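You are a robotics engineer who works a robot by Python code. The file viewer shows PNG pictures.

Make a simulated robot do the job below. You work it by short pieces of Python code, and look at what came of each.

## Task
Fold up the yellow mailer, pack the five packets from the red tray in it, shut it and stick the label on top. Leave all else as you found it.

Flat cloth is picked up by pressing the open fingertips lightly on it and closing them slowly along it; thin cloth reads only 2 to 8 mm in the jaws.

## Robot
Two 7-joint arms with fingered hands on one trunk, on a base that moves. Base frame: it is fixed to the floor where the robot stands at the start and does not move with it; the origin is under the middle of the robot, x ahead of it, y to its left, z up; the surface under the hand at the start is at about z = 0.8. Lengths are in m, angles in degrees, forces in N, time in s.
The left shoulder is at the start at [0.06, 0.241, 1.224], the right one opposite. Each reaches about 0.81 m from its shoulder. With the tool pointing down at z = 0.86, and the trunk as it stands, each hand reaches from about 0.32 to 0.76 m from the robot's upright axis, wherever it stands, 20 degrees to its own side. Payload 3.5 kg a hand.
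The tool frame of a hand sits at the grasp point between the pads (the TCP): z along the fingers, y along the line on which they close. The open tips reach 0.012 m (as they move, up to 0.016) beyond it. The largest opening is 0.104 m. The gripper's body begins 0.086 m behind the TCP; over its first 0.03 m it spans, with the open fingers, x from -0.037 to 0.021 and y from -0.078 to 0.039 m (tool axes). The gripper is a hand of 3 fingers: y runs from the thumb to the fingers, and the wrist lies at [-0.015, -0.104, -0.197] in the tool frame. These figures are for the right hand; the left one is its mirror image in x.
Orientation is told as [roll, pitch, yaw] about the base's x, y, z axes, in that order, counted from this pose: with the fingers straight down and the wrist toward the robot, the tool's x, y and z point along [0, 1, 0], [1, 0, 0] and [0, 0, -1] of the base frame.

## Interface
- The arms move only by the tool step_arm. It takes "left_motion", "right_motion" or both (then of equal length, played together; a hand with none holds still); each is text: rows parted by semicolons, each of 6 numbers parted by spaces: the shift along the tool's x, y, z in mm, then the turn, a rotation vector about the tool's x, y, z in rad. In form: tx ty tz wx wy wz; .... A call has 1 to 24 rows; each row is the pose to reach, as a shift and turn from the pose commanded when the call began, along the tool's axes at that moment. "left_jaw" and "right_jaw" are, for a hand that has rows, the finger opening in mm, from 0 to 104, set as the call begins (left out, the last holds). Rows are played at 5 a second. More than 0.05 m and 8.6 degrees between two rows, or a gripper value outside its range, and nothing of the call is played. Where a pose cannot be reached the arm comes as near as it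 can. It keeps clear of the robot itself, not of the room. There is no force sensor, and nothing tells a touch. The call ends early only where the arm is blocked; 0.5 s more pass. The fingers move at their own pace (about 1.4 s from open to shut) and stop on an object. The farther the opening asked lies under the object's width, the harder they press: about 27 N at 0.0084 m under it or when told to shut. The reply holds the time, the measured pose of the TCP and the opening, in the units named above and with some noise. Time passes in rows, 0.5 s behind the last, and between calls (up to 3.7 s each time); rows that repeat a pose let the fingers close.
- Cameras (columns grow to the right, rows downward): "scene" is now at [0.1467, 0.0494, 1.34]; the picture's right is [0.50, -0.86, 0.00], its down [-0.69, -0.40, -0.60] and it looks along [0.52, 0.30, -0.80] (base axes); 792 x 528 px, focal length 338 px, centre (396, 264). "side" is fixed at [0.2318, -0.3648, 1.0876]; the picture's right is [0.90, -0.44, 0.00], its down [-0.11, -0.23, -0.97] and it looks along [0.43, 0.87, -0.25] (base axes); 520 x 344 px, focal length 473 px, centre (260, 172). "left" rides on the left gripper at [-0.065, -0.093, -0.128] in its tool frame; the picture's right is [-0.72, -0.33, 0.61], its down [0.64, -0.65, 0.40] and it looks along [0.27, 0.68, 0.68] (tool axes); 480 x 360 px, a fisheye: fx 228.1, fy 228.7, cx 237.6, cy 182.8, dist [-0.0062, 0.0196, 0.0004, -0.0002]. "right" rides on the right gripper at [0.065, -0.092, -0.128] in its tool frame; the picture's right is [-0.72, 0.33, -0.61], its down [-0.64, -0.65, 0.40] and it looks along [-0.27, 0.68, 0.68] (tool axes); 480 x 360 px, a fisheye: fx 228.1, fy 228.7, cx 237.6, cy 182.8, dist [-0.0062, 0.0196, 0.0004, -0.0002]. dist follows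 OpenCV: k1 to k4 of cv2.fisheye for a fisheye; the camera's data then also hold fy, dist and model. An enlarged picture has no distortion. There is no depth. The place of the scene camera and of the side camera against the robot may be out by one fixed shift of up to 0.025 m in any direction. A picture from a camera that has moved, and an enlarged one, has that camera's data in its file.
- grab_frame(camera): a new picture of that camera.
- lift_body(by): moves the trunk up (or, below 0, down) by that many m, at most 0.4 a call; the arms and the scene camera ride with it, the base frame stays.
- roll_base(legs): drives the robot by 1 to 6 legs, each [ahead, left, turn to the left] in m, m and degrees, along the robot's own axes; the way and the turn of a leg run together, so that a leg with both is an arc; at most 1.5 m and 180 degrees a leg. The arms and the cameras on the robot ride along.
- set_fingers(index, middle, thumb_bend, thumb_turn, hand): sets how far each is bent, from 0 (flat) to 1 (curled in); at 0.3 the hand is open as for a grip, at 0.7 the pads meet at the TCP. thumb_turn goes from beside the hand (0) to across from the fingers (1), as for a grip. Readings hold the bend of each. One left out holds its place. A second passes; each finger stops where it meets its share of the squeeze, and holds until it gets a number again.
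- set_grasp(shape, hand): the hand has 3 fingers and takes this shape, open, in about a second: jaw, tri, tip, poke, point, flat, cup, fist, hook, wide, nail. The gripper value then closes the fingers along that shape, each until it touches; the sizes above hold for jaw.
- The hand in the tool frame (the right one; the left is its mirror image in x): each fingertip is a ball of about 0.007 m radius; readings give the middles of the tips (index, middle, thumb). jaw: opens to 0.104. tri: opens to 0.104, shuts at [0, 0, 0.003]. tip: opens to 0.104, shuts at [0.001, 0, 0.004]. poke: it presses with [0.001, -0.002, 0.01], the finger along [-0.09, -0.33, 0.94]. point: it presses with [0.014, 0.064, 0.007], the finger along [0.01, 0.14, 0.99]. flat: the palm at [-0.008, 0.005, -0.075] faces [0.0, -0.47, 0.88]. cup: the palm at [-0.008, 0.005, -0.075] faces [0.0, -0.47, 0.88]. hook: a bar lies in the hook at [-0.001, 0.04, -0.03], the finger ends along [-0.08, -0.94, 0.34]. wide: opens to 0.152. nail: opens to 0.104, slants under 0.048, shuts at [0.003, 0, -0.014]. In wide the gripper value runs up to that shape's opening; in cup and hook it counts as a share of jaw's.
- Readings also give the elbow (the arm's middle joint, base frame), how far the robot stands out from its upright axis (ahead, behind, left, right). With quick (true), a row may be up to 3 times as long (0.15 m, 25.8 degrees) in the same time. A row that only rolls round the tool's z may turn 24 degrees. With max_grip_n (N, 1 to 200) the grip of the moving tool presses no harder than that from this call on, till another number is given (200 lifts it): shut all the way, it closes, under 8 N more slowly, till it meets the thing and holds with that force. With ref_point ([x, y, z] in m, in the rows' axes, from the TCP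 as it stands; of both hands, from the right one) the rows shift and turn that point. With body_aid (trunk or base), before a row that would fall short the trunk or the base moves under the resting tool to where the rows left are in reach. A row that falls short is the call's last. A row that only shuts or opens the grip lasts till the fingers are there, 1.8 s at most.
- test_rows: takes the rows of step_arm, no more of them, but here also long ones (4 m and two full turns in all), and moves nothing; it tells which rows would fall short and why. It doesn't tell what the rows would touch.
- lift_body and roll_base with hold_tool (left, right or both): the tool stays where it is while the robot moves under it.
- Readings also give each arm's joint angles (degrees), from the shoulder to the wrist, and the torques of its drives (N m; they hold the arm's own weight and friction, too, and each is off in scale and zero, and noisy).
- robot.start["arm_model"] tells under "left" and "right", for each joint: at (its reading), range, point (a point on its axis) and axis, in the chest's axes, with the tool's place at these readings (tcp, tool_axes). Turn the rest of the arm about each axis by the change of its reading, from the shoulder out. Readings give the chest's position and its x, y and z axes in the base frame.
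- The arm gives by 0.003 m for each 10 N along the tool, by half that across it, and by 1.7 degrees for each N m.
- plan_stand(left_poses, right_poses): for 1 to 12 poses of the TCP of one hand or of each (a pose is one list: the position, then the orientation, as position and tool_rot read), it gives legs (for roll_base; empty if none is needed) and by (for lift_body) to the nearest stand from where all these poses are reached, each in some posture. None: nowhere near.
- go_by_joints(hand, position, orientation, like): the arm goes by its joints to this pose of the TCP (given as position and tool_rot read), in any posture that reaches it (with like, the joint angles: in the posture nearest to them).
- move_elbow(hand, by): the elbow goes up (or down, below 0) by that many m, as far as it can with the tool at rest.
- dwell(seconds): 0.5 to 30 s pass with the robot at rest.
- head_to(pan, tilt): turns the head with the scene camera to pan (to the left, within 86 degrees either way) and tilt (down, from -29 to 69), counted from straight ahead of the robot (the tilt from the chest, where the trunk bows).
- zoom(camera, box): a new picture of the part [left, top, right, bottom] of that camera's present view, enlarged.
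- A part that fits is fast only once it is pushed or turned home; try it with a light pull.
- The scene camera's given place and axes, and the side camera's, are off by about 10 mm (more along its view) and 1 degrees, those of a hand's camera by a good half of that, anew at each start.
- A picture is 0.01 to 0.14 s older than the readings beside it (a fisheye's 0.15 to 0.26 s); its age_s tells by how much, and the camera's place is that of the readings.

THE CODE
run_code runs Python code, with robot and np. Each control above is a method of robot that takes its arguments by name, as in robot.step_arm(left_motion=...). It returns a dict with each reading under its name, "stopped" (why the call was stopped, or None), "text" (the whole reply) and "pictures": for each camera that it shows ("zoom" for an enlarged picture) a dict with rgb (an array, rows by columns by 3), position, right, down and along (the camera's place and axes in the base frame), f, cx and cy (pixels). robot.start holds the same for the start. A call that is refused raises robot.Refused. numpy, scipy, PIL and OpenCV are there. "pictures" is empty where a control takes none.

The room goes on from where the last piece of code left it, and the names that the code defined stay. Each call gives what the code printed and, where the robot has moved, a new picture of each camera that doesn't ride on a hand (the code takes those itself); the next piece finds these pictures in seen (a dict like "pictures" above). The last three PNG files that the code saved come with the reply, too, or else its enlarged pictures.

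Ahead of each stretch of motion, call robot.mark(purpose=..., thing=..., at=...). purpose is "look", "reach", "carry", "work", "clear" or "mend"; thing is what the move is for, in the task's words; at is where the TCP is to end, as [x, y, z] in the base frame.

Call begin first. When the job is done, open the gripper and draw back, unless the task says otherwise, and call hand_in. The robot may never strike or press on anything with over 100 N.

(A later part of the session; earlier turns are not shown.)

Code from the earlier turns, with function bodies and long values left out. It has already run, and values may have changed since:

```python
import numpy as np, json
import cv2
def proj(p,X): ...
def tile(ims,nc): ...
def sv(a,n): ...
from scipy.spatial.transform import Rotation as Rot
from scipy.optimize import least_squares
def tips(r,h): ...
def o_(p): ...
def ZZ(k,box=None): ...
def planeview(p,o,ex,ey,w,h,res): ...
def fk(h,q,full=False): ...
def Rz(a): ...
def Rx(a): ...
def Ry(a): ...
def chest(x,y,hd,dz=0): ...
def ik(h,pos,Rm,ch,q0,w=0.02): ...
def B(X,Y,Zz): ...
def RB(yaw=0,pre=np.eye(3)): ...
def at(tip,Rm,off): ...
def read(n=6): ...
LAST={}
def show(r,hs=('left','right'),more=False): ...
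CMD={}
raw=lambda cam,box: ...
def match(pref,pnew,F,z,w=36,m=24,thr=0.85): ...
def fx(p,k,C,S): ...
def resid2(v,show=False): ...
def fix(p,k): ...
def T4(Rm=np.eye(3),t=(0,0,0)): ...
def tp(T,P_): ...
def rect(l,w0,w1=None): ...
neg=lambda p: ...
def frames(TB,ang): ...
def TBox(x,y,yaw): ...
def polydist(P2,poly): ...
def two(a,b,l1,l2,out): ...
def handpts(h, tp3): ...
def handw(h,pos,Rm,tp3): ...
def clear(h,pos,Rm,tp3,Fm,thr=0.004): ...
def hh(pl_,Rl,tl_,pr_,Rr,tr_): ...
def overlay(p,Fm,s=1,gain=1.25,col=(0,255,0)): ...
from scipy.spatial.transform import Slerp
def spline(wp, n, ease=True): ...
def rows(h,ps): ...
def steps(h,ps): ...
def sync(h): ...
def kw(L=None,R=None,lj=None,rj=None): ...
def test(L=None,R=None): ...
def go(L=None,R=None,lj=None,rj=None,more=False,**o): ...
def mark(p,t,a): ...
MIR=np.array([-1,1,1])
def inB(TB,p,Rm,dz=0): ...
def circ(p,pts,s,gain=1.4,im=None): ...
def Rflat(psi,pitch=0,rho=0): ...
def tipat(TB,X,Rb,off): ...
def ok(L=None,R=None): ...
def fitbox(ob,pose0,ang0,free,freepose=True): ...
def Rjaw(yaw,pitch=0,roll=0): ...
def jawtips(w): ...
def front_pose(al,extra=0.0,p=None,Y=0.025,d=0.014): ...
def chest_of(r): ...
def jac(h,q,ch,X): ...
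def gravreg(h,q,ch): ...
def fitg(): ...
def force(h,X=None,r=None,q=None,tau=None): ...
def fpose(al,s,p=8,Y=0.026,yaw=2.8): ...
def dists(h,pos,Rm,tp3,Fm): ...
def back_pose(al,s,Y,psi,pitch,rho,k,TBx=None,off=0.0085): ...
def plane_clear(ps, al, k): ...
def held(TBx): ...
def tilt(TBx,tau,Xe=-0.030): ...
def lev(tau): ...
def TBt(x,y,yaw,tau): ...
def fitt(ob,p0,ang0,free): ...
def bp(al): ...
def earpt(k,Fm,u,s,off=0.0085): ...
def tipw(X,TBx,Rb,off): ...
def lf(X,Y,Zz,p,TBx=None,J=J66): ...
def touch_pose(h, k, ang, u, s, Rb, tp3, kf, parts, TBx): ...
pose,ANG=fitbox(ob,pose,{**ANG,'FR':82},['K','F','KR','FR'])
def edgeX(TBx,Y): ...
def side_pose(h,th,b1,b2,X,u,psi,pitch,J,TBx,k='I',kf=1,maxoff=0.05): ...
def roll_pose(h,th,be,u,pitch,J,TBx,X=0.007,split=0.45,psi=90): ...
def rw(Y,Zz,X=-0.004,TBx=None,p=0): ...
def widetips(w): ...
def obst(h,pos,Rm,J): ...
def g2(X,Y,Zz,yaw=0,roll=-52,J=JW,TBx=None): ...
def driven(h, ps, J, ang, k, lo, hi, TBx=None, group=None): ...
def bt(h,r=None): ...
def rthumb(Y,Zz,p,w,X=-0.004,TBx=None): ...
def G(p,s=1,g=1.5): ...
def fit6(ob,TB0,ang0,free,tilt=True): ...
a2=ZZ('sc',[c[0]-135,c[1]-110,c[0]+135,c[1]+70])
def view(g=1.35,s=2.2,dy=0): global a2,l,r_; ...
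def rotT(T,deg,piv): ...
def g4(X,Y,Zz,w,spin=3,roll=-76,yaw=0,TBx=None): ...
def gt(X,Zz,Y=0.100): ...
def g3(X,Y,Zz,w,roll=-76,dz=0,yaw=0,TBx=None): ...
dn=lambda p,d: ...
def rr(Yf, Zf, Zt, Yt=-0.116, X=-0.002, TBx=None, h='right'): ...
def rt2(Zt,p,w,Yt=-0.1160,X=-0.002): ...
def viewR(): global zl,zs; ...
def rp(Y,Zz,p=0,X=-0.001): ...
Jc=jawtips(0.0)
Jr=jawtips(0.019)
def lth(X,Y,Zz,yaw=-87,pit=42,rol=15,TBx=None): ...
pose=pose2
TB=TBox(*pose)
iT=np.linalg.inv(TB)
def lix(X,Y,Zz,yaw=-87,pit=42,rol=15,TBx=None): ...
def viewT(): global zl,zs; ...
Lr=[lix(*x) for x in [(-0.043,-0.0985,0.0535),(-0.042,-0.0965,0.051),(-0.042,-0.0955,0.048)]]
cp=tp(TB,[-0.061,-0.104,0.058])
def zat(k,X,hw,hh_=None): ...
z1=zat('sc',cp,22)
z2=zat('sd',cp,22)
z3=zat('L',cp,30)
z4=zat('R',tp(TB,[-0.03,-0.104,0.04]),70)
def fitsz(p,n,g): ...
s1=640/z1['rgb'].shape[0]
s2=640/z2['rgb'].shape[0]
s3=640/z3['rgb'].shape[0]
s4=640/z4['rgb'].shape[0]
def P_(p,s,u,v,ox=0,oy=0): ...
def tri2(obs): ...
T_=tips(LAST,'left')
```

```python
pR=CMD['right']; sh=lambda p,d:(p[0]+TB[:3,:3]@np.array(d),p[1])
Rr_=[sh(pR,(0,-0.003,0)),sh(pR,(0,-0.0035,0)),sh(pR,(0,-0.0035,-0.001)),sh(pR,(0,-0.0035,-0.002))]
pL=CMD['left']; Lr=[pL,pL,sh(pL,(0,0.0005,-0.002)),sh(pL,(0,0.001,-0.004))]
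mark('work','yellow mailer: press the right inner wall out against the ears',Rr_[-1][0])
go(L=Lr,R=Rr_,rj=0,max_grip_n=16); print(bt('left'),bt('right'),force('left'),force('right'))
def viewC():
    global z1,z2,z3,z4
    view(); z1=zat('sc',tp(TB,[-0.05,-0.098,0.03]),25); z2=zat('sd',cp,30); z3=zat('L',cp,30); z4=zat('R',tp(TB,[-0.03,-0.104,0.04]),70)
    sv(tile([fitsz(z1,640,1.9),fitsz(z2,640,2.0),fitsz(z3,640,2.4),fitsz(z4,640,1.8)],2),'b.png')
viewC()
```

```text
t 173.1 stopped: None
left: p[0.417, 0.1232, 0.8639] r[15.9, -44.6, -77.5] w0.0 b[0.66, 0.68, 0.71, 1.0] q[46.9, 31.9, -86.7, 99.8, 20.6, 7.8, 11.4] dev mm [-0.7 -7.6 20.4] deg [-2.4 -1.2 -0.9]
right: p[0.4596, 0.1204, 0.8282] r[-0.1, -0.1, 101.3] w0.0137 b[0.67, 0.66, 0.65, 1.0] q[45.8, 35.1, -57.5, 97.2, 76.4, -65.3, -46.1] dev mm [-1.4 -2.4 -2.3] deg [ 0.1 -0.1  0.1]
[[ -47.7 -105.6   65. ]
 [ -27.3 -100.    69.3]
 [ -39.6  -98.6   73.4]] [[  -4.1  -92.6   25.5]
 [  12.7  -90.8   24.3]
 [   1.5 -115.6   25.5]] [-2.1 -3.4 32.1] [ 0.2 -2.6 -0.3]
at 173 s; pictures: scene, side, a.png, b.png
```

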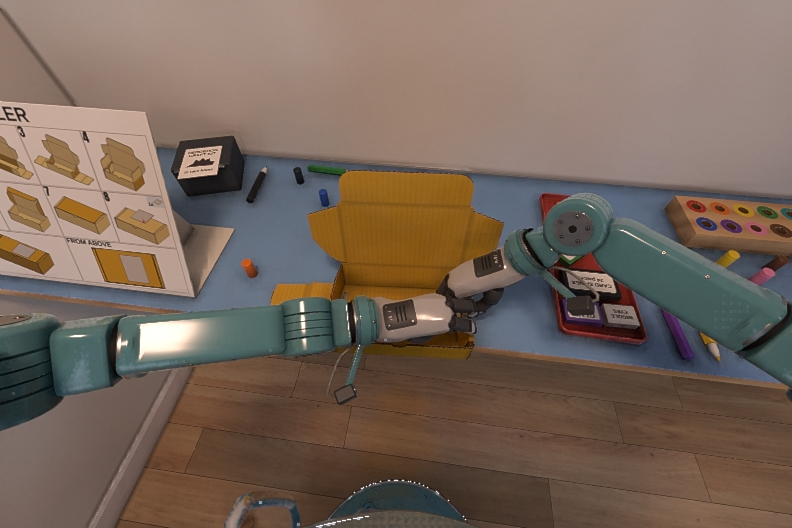

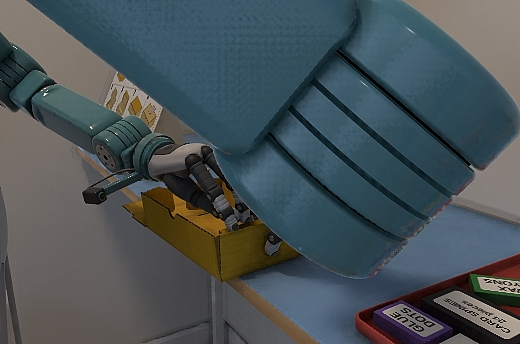

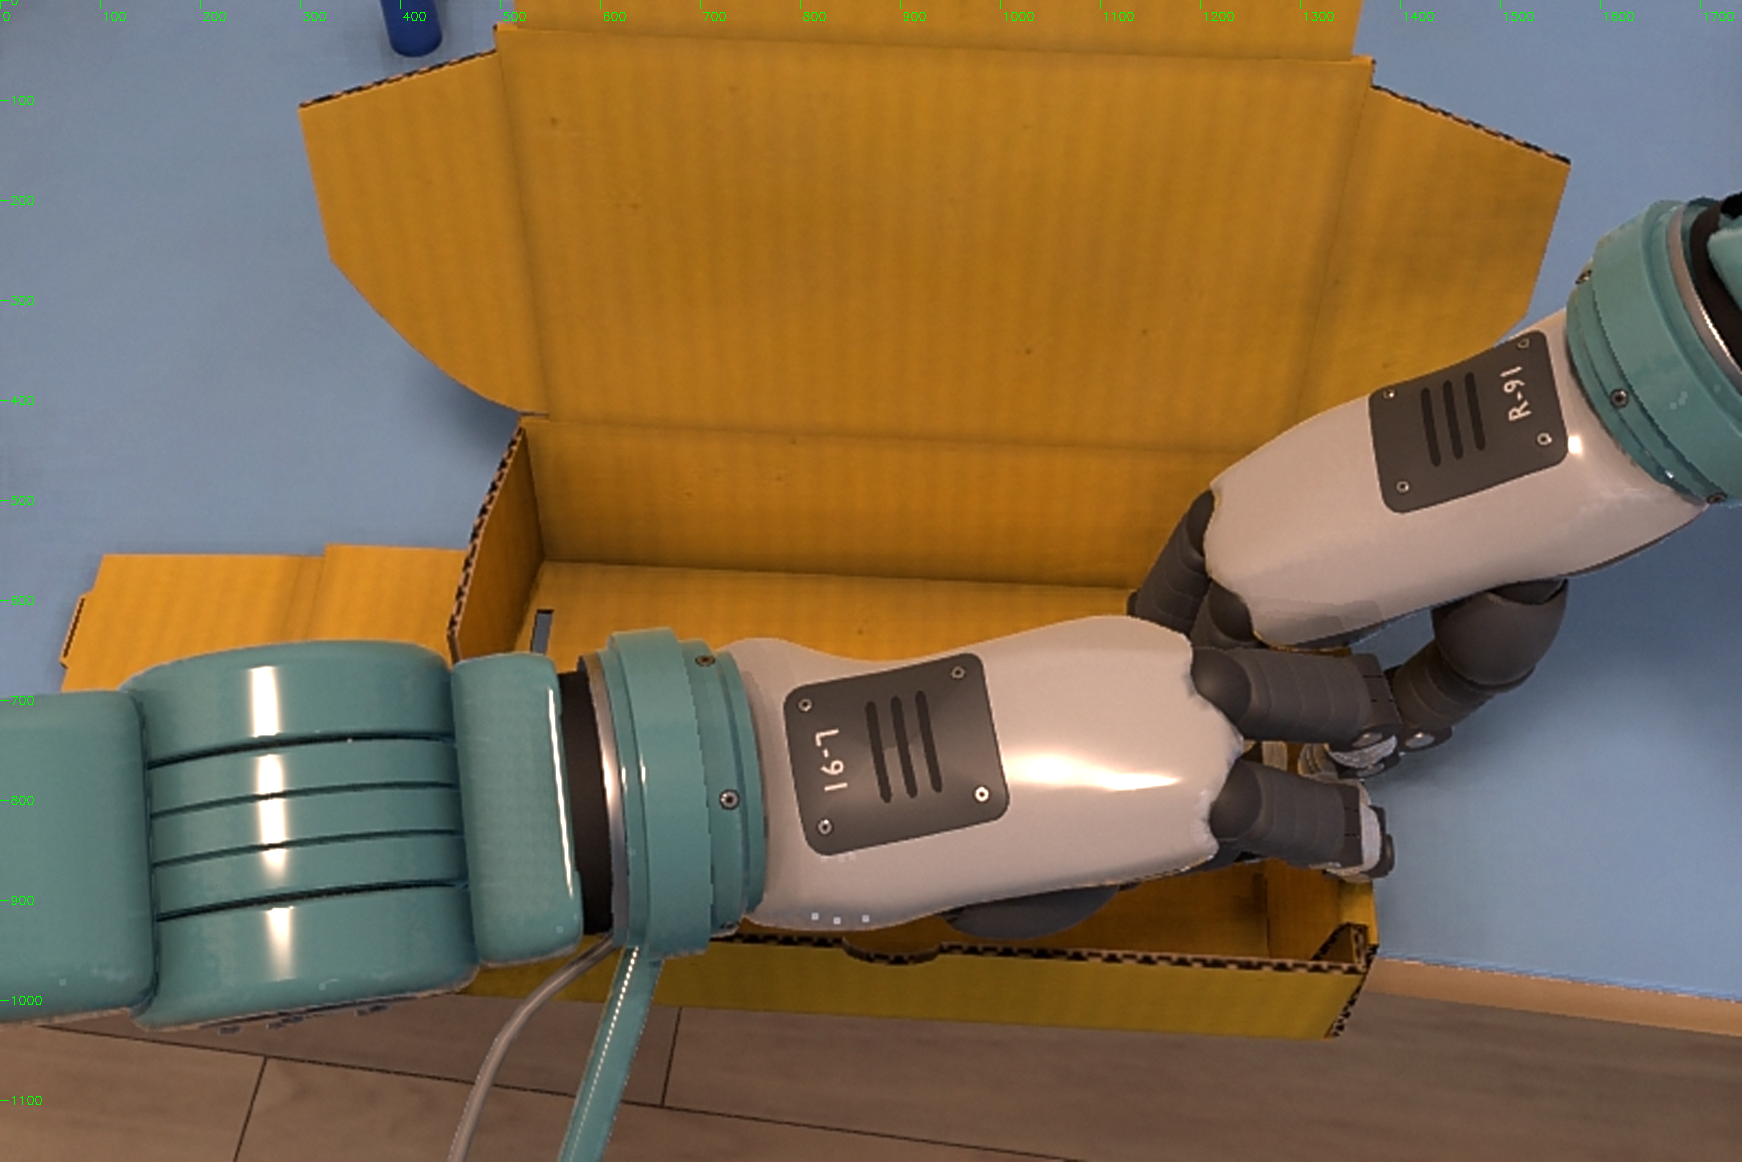

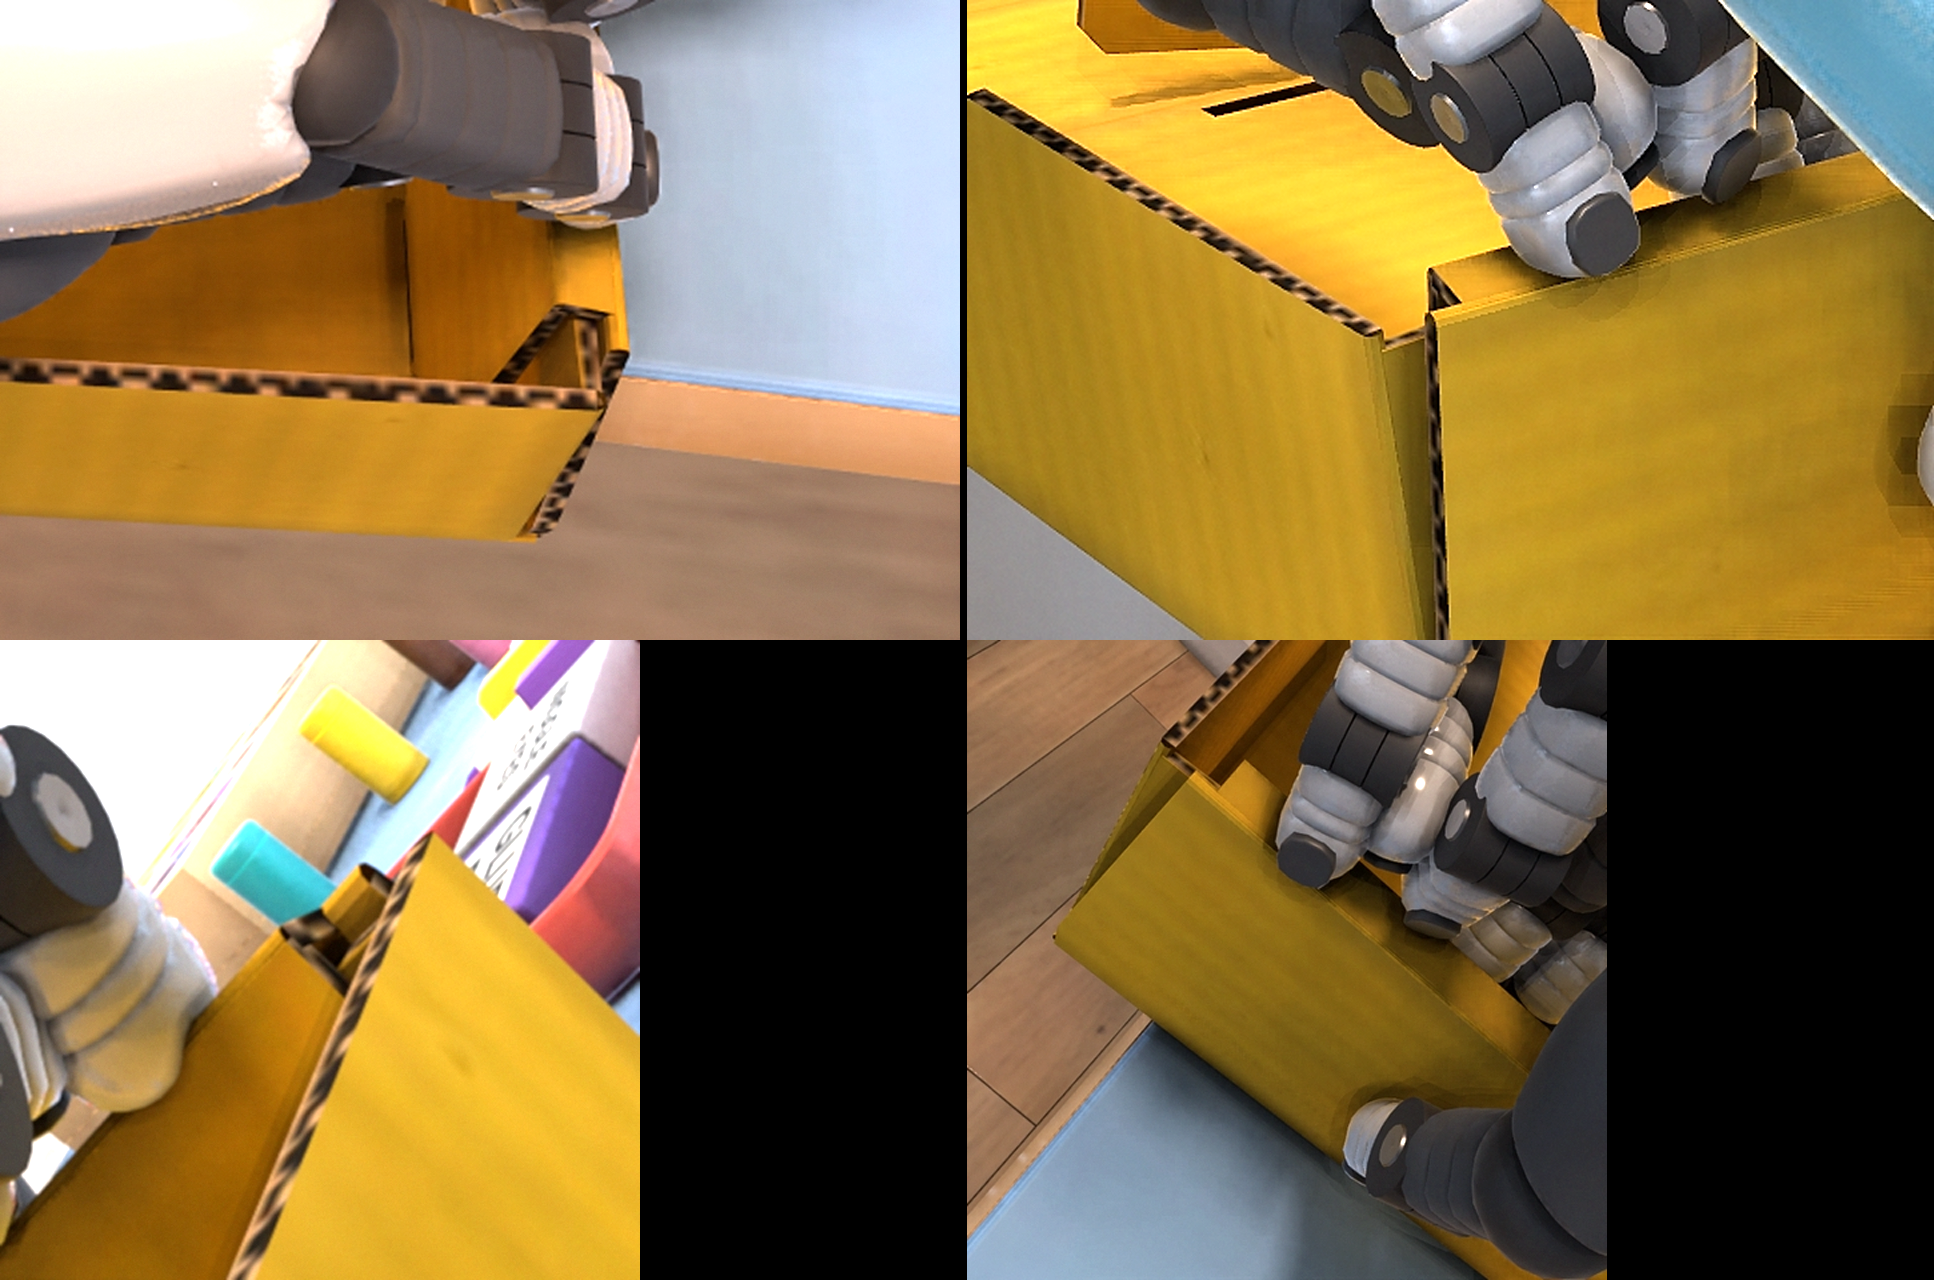

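```python
z1=zat('sc',tp(TB,[-0.04,-0.098,0.02]),16)
s1=900/z1['rgb'].shape[0]; im=np.ascontiguousarray(G(z1,s1,2.6)); im0=im.copy()
def drawl(im,p,s,pts,col=(0,255,0),closed=True,T=None):
    uv=(proj(p,tp(TB if T is None else T,pts))+.5)*s-.5; cv2.polylines(im,[np.round(uv*16).astype('int32')],closed,col,1,cv2.LINE_AA,4)
drawl(im,z1,s1,[[-.0455,-.099,.003],[-.0215,-.099,.003],[-.0215,-.103,.003],[-.0455,-.103,.003]])
drawl(im,z1,s1,[[-.0615,-.1008,.0624],[-.058,-.099,.004],[0,-.099,.004]],(0,200,255),False)
sv(im,'a.png')
z4=ZZ('R'); z3=ZZ('L'); sv(tile([G(z4,2,1.7),G(z3,2,1.7)],2),'b.png')
```

```text
at 173 s; pictures: a.png, b.png
```

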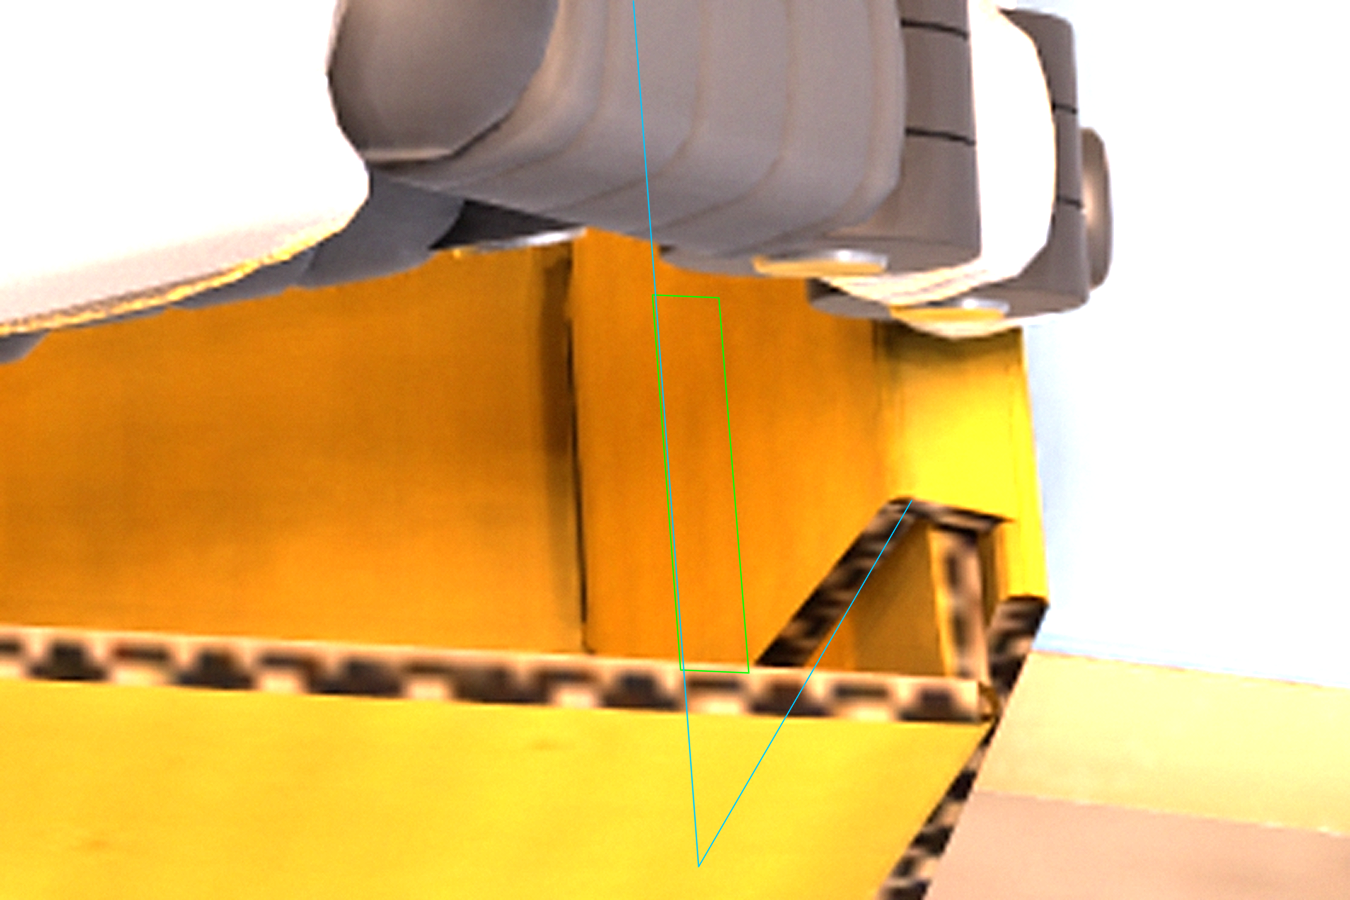

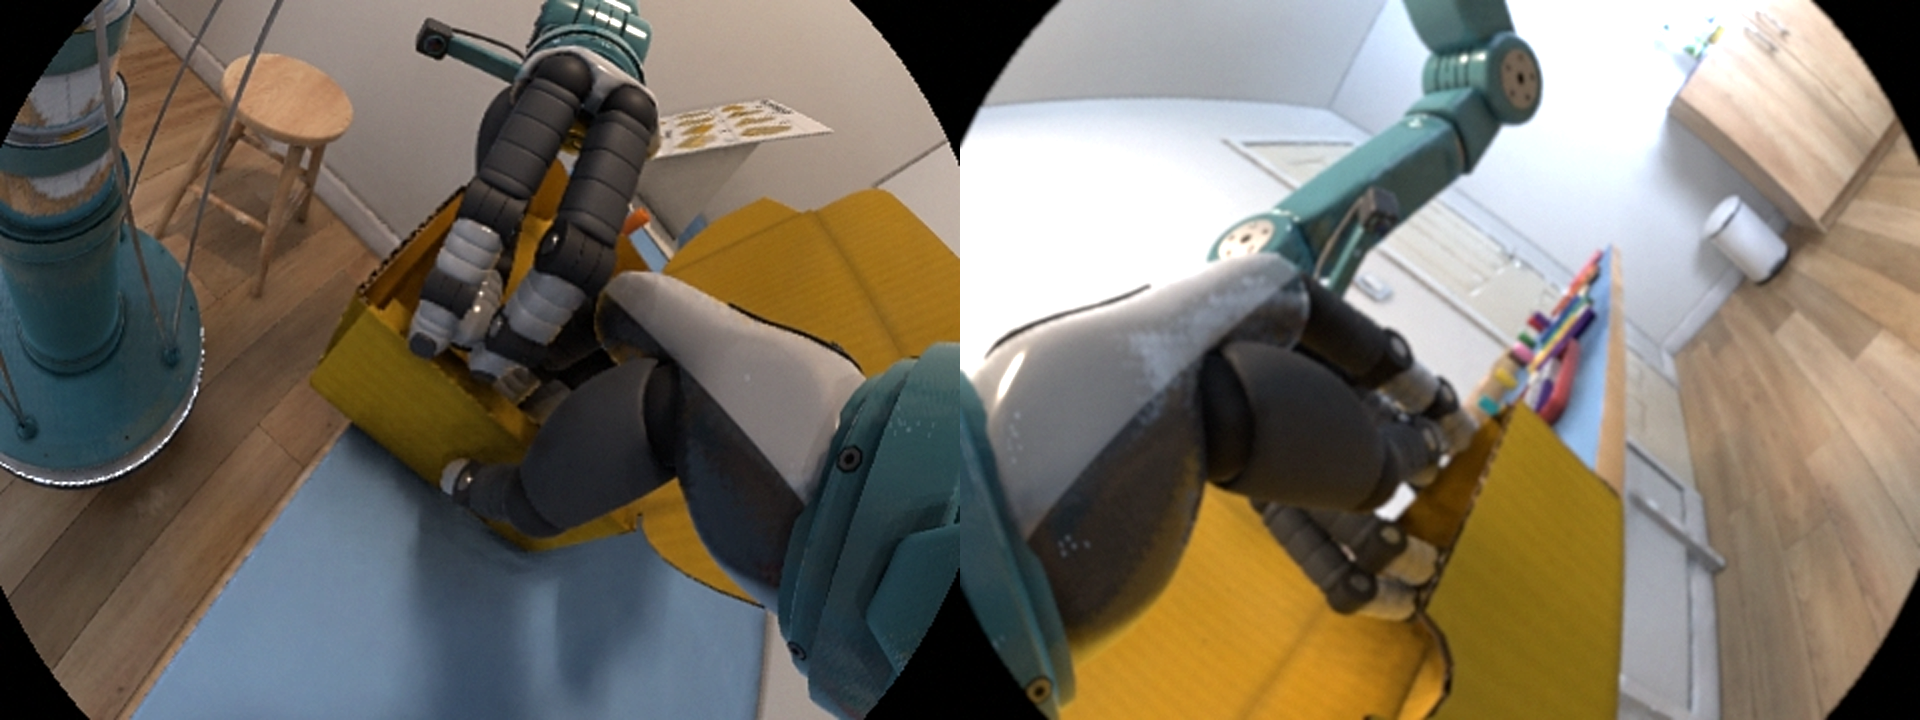

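```python
pL=CMD['left']; pR=CMD['right']
mark('work','yellow mailer: press the top of the right side wall down',pL[0])
go(L=[sh(pL,(0,-0.002,0))],R=[sh(pR,(0,0.002,0))],rj=18,max_grip_n=200)
print(bt('left'),force('left'))
r=robot.set_fingers(index=0.58,hand='left'); show(r)
print(bt('left'),bt('right'),force('left'),force('right')); viewC()
```

```text
t 173.7 stopped: None
left: p[0.4163, 0.123, 0.8649] r[16.1, -44.4, -77.5] w0.0 b[0.67, 0.69, 0.73, 1.0] q[46.7, 31.7, -86.5, 100.0, 20.5, 7.3, 11.2] dev mm [-1.8 -5.8 21.4] deg [-2.2 -1.3 -0.8]
right: p[0.4593, 0.1235, 0.8295] r[-0.2, -0.2, 101.3] w0.017 b[0.65, 0.65, 0.64, 1.0] q[45.8, 34.9, -57.5, 97.2, 76.3, -65.2, -45.9] dev mm [-1.3 -1.3 -1. ] deg [ 0.2 -0.2  0.1]
[[ -45.9 -104.7   65.7]
 [ -27.   -98.3   70.1]
 [ -40.6  -99.7   76.8]] [-3.  -2.1 31.5]
t 174.7 stopped: None
left: p[0.4163, 0.1242, 0.8629] r[16.7, -44.2, -78.0] w0.0025 b[0.55, 0.67, 0.78, 1.0] q[46.5, 31.8, -86.5, 99.8, 20.2, 7.6, 10.9] dev mm [-1.8 -4.6 19.4] deg [-1.9 -1.7 -0.9]
right: p[0.4593, 0.1233, 0.8293] r[-0.2, -0.1, 101.2] w0.019 b[0.65, 0.64, 0.63, 1.0] q[45.8, 34.9, -57.5, 97.2, 76.3, -65.2, -45.9] dev mm [-1.3 -1.5 -1.2] deg [ 0.1 -0.2 -0. ]
[[ -46.5 -115.5   73.1]
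 [ -26.9 -100.1   70.7]
 [ -44.2 -100.8   84.2]] [[  -2.6  -85.7   25.3]
 [  11.8  -86.3   26.3]
 [   2.6 -115.4   27.5]] [-4.   0.3 28. ] [ 1.1 -0.9  0.5]
at 175 s; pictures: scene, side, a.png, b.png
```

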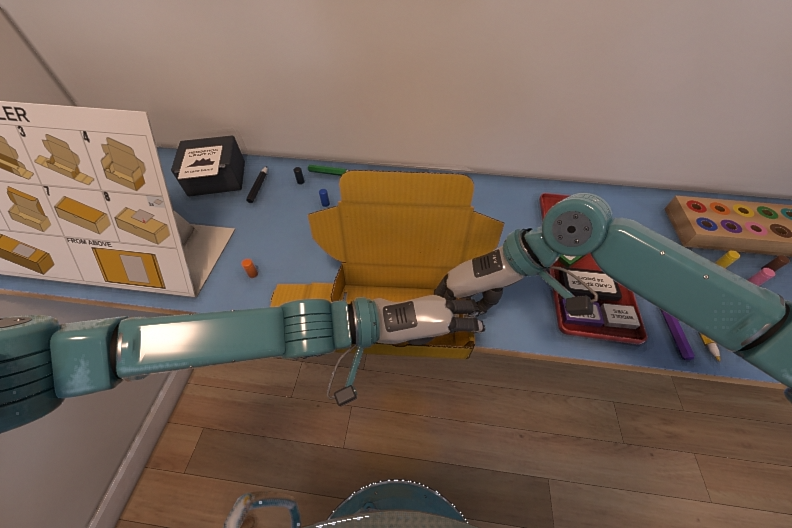

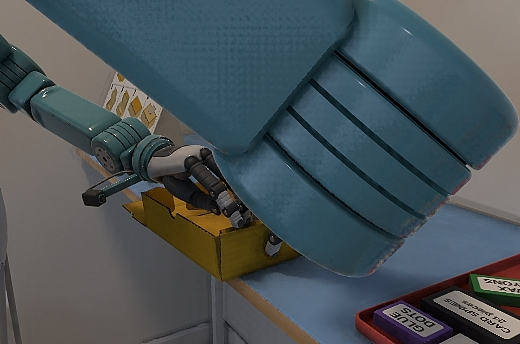

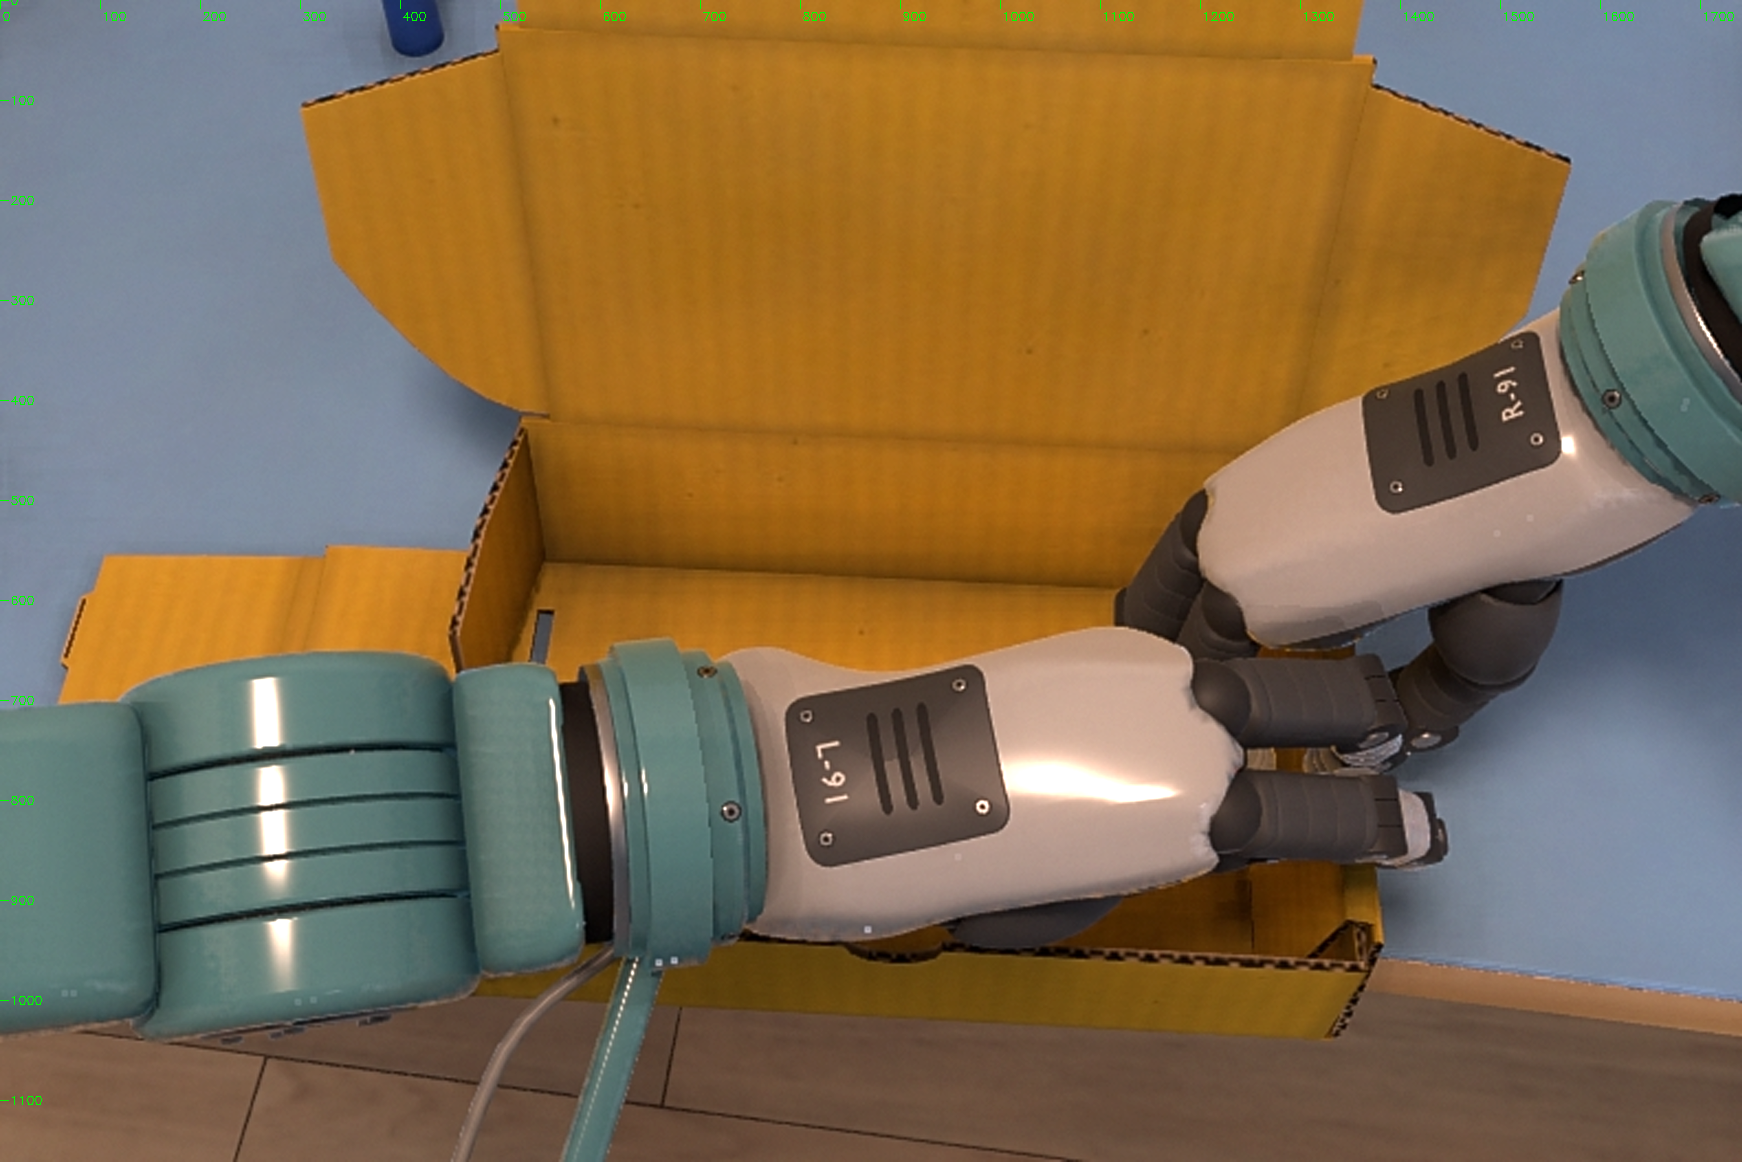

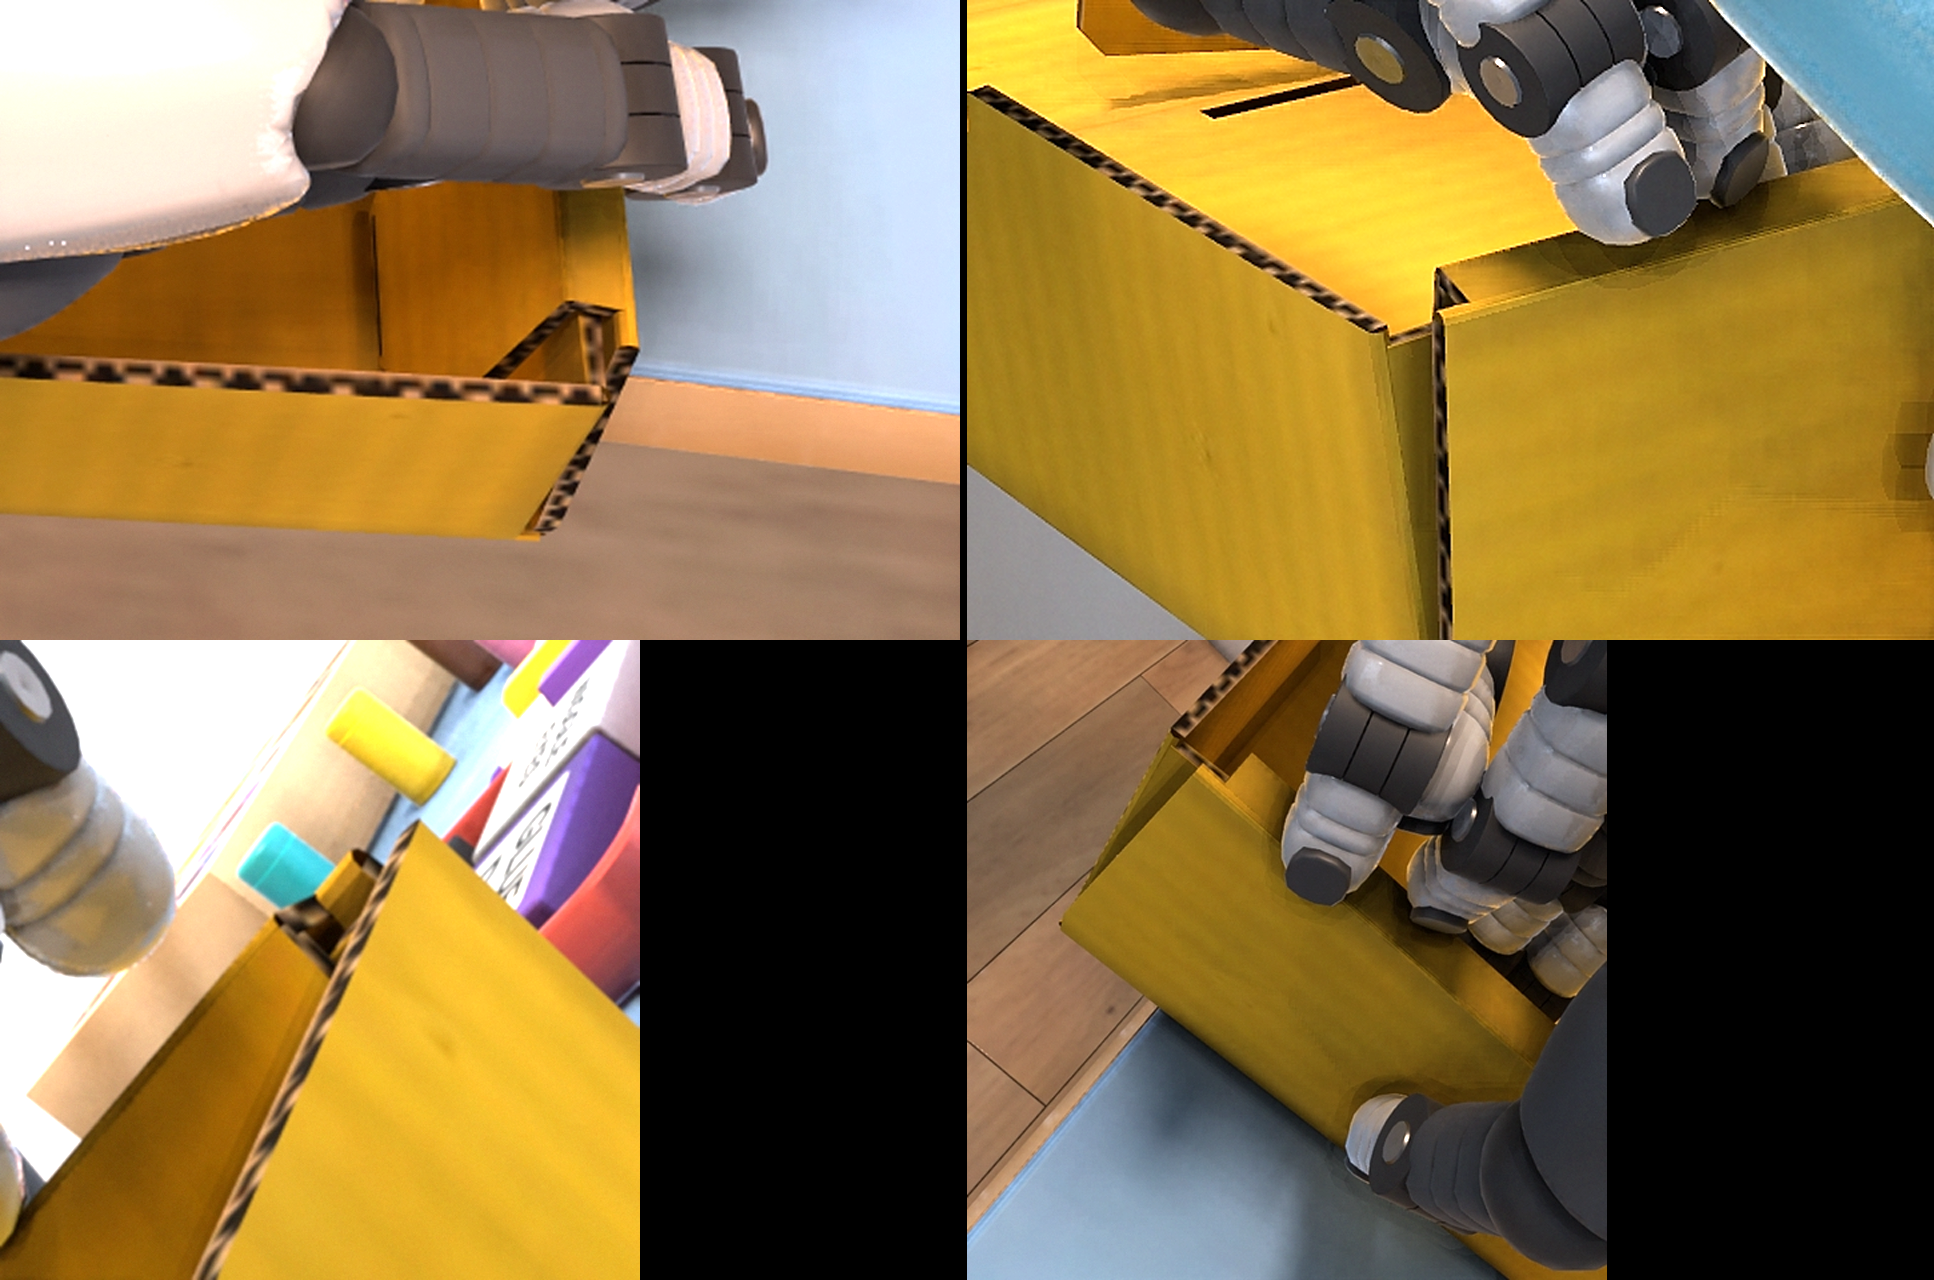

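```python
ob=[(a2,2.2,1367,967,'F',(0.057,0.1045)),(a2,2.2,1382,947,'RO',(0.057,-0.065)),(a2,2.2,1335,1036,'RO',(0,-0.065)),
    (a2,2.2,526,422,'K',(0.0575,0.1045)),(a2,2.2,498,28,'lid',(0.124,0.0965)),(a2,2.2,1375,60,'lid',(0.124,-0.0965)),(a2,2.2,303,105,'DL',(0.0485,-0.1)),(a2,2.2,1570,162,'DR',(0.0485,0.1)),
    (a2,2.2,327,546,'LO',(0.057,-0.065)),(a2,2.2,545,610,'base',(0.0455,0.101)),(a2,2.2,104,556,'LI',(0.0545,-0.058)),(a2,2.2,455,628,'KL',(0.0595,-0.04))]
pose2,an2=fitbox(ob,pose,ANG,['F','K','RO','lid','DL','DR','KL'])
pose=pose2; TB=TBox(*pose); iT=np.linalg.inv(TB); ANG.update({k:float(an2[k]) for k in ['F','K','RO','lid','DL','DR','KL']}); ANG.update(RS=50,RI=118,FL=80)
Fm=frames(TB,ANG); print('KL peak',tp(iT,tp(Fm['KL'],[0.035,-0.053,0])),'F outer',tp(iT,tp(Fm['F'],[0.05,-0.095,-0.0015])))
def gw(Pm,Pt,roll=-79,yaw=0):
    # middle ball at Pm, thumb ball at the X,Z of Pt (box frame)
    d=np.array(Pm)-Pt; best=None
    for w in np.arange(0.07,0.135,0.0005):
        J=widetips(w)*MIR
        for sp in np.arange(-30,5,0.5):
            Rb=Rjaw(yaw,0,roll)@Rz(sp); e=Rb@(J[1]-J[2])-d; e=np.hypot(e[0],e[2])
            if best is None or e<best[0]: best=(e,Rb,sp,w,J)
    e,Rb,sp,w,J=best; return tipat(TB,Pm,Rb,J[1]),w,sp,np.round(np.array(Pm)+Rb@(J[2]-J[1]),4)
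for Pm,Pt,an in [((0.040,0.097,0.068),(-0.083,0,0.051),ANG),((0.028,0.096,0.062),(-0.072,0,0.045),{**ANG,'K':90,'F':90})]:
    ps,w,sp,t_=gw(Pm,Pt); print(np.round(tp(iT,ps[0]),4),w,sp,t_,clear('left',*ps,widetips(w),frames(TB,an),0.008),obst('left',*ps,widetips(w)),ik('left',*ps,chest_of(LAST),LAST['left_joint angles']))
```

```text
pose [ 0.4396  0.222  10.7804] {'F': 81.0, 'FR': 98.0, 'FL': 74.7, 'K': 81.5, 'lid': 0.7, 'DR': 3.2, 'KR': 98.0, 'KL': 79.4, 'RO': 87.9, 'RS': 28.7, 'RI': 136.5, 'DL': -1.3, 'LO': 0.0} res [0.2 1.2 1.4 1.  0.6 1.3 0.4 0.8 1.5 1.4 1.6 0.1]
KL peak [0.03730905 0.1109383  0.05900289] F outer [-0.07280326  0.095       0.05064977]
[-0.0224  0.0997  0.0748] 0.10750000000000004 4.5 [-0.0842  0.0982  0.0695] ['KL/middle:2'] {'orange cap': 105, 'blue cap': 217, 'card': 135} (array([ 30.65057668,  56.57754169, -75.27818941, 100.61727194,
        43.44894462,  25.76229458,  80.35929692]), np.float64(4.959508896379938e-16), np.float64(43.38272805625982), array([0.07924145, 0.6265528 , 1.05442624]))
[-0.0232  0.0991  0.0697] 0.08500000000000002 4.5 [-0.0738  0.0969  0.0653] ['F/thumb:4', 'FL/thumb:6', 'KL/middle:1'] {'orange cap': 105, 'blue cap': 220, 'card': 134} (array([ 30.3362926 ,  55.96088586, -75.40363348,  99.62821918,
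        42.93232634,  26.30213578,  80.50258168]), np.float64(1.9462962492224507e-16), np.float64(44.371780815288105), array([0.07968542, 0.62453936, 1.0516135 ]))
at 175 s; pictures: none, as the robot has not moved
```

```python
def gw(Pm,Pt,roll=-79,yaw=0):
    d=np.array(Pm)-Pt; best=None
    for w in np.arange(0.07,0.135,0.0005):
        J=widetips(w)*MIR
        for sp in np.arange(0,30,0.5):
            Rb=Rjaw(yaw,0,roll)@Rz(sp); e=Rb@(J[1]-J[2])-d; e=np.hypot(e[0],e[2])
            if best is None or e<best[0]: best=(e,Rb,sp,w,J)
    e,Rb,sp,w,J=best; return tipat(TB,Pm,Rb,J[1]),w,sp,np.round(np.array(Pm)+Rb@(J[2]-J[1]),4)
res_=[]
for Pm,Pt,an in [((0.037,0.099,0.066),(-0.086,0,0.050),ANG),((0.027,0.095,0.061),(-0.072,0,0.044),{**ANG,'K':90,'F':90,'KL':88})]:
    ps,w,sp,t_=gw(Pm,Pt); res_.append((ps,w)); print(np.round(tp(iT,ps[0]),4),round(w,4),sp,t_,clear('left',*ps,widetips(w),frames(TB,an),0.008),obst('left',*ps,widetips(w)),ik('left',*ps,chest_of(LAST),LAST['left_joint angles']))
pG,wG=res_[0]; hovG=dn(pG,-0.022)
p0=CMD['left']; sl_=Slerp([0,1],Rot.from_matrix([p0[1],pG[1]])); print(np.degrees(Rot.from_matrix(pG[1]@p0[1].T).magnitude()),tp(iT,p0[0]))
wp=[p0,(tp(TB,[-0.044,-0.101,0.085]),p0[1]),(tp(TB,[-0.054,-0.075,0.103]),sl_(0.08).as_matrix()),(tp(TB,[-0.050,-0.02,0.110]),sl_(0.35).as_matrix()),(tp(TB,[-0.036,0.035,0.110]),sl_(0.65).as_matrix())]
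L1=spline(wp,10); L2=spline([wp[-1],(tp(TB,[-0.026,0.085,0.103]),sl_(0.93).as_matrix()),hovG],7)
for a_ in L1: print(np.round(tp(iT,a_[0])*1000),clear('left',*a_,Jc,Fm,0.006),hh(*a_,Jc,*CMD['right'],Jr))
for a_ in L2: print(np.round(tp(iT,a_[0])*1000),clear('left',*a_,widetips(wG),Fm,0.008),hh(*a_,widetips(wG),*CMD['right'],Jr))
print(ok(L1),ok(L1+L2))
```

```text
[-0.0256  0.1035  0.0636] 0.1075 13.0 [-0.086   0.1037  0.0495] ['F/thumb:5', 'FL/thumb:5', 'KL/middle:-0'] {'orange cap': 102, 'blue cap': 220, 'card': 122} (array([ 29.13536839,  53.84414837, -74.95511346,  94.00385073,
        36.32316185,  34.48445404,  79.384472  ]), np.float64(5.81780147852987e-16), np.float64(49.99614927049292), array([0.08092914, 0.61742981, 1.04214568]))
[-0.0238  0.1001  0.0583] 0.0835 16.5 [-0.0717  0.0999  0.0438] ['F/thumb:-1', 'FL/thumb:-1', 'KL/middle:0'] {'orange cap': 102, 'blue cap': 221, 'card': 116} (array([ 29.02704388,  51.69780057, -74.806878  ,  90.62773788,
        33.87500211,  37.58289786,  78.55642015]), np.float64(1.9652952744516253e-16), np.float64(53.37226211662531), array([0.08528852, 0.61048477, 1.03431002]))
88.57944039532231 [-0.03855489 -0.08752526  0.04298251]
[-41. -97.  60.] ['FR/index:-2', 'FR/middle:-0', 'FR/thumb:-2', 'RO/index:-4', 'RO/middle:1', 'RS/index:-8', 'RS/middle:-7', 'RI/index:-6', 'RI/middle:-7', 'RI/thumb:-0'] (11, np.str_('middle1'), np.str_('palm'))
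[ -43. -101.   80.] ['FR/thumb:5', 'RS/thumb:3', 'RI/thumb:3'] (10, np.str_('middle'), np.str_('palm'))
[-52. -85.  99.] [] (15, np.str_('middle'), np.str_('palm'))
[-54. -59. 106.] [] (13, np.str_('middle'), np.str_('index1'))
[-52. -36. 109.] [] (23, np.str_('middle'), np.str_('index1'))
[-49. -15. 110.] [] (39, np.str_('middle'), np.str_('index1'))
[-45.   4. 110.] [] (56, np.str_('middle'), np.str_('index1'))
[-41.  18. 110.] [] (67, np.str_('index'), np.str_('index1'))
[-38.  28. 110.] [] (76, np.str_('index'), np.str_('index1'))
[-36.  35. 110.] [] (82, np.str_('index'), np.str_('index1'))
[-35.  39. 110.] [] (73, np.str_('middle'), np.str_('middle1'))
[-34.  45. 110.] [] (80, np.str_('index'), np.str_('middle1'))
[-32.  56. 108.] [] (92, np.str_('index'), np.str_('middle1'))
[-29.  71. 106.] [] (108, np.str_('index'), np.str_('middle1'))
[-26.  84. 103.] [] (124, np.str_('index'), np.str_('middle1'))
[-25.  96.  94.] [] (135, np.str_('index'), np.str_('middle1'))
[-26. 103.  86.] [] (143, np.str_('index'), np.str_('middle1'))
NOT OK [(27, np.float64(10.0))] every row is in reach
left fingertips at the last pose, as now bent (base frame): [[0.412, 0.235, 0.928], [0.413, 0.248, 0.907], [0.412, 0.253, 0.929]]
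NOT OK [(27, np.float64(10.0))] every row is in reach
left fingertips at the last pose, as now bent (base frame): [[0.417, 0.313, 0.9], [0.408, 0.318, 0.877], [0.414, 0.33, 0.894]]
False False
at 175 s; pictures: scene, side
```

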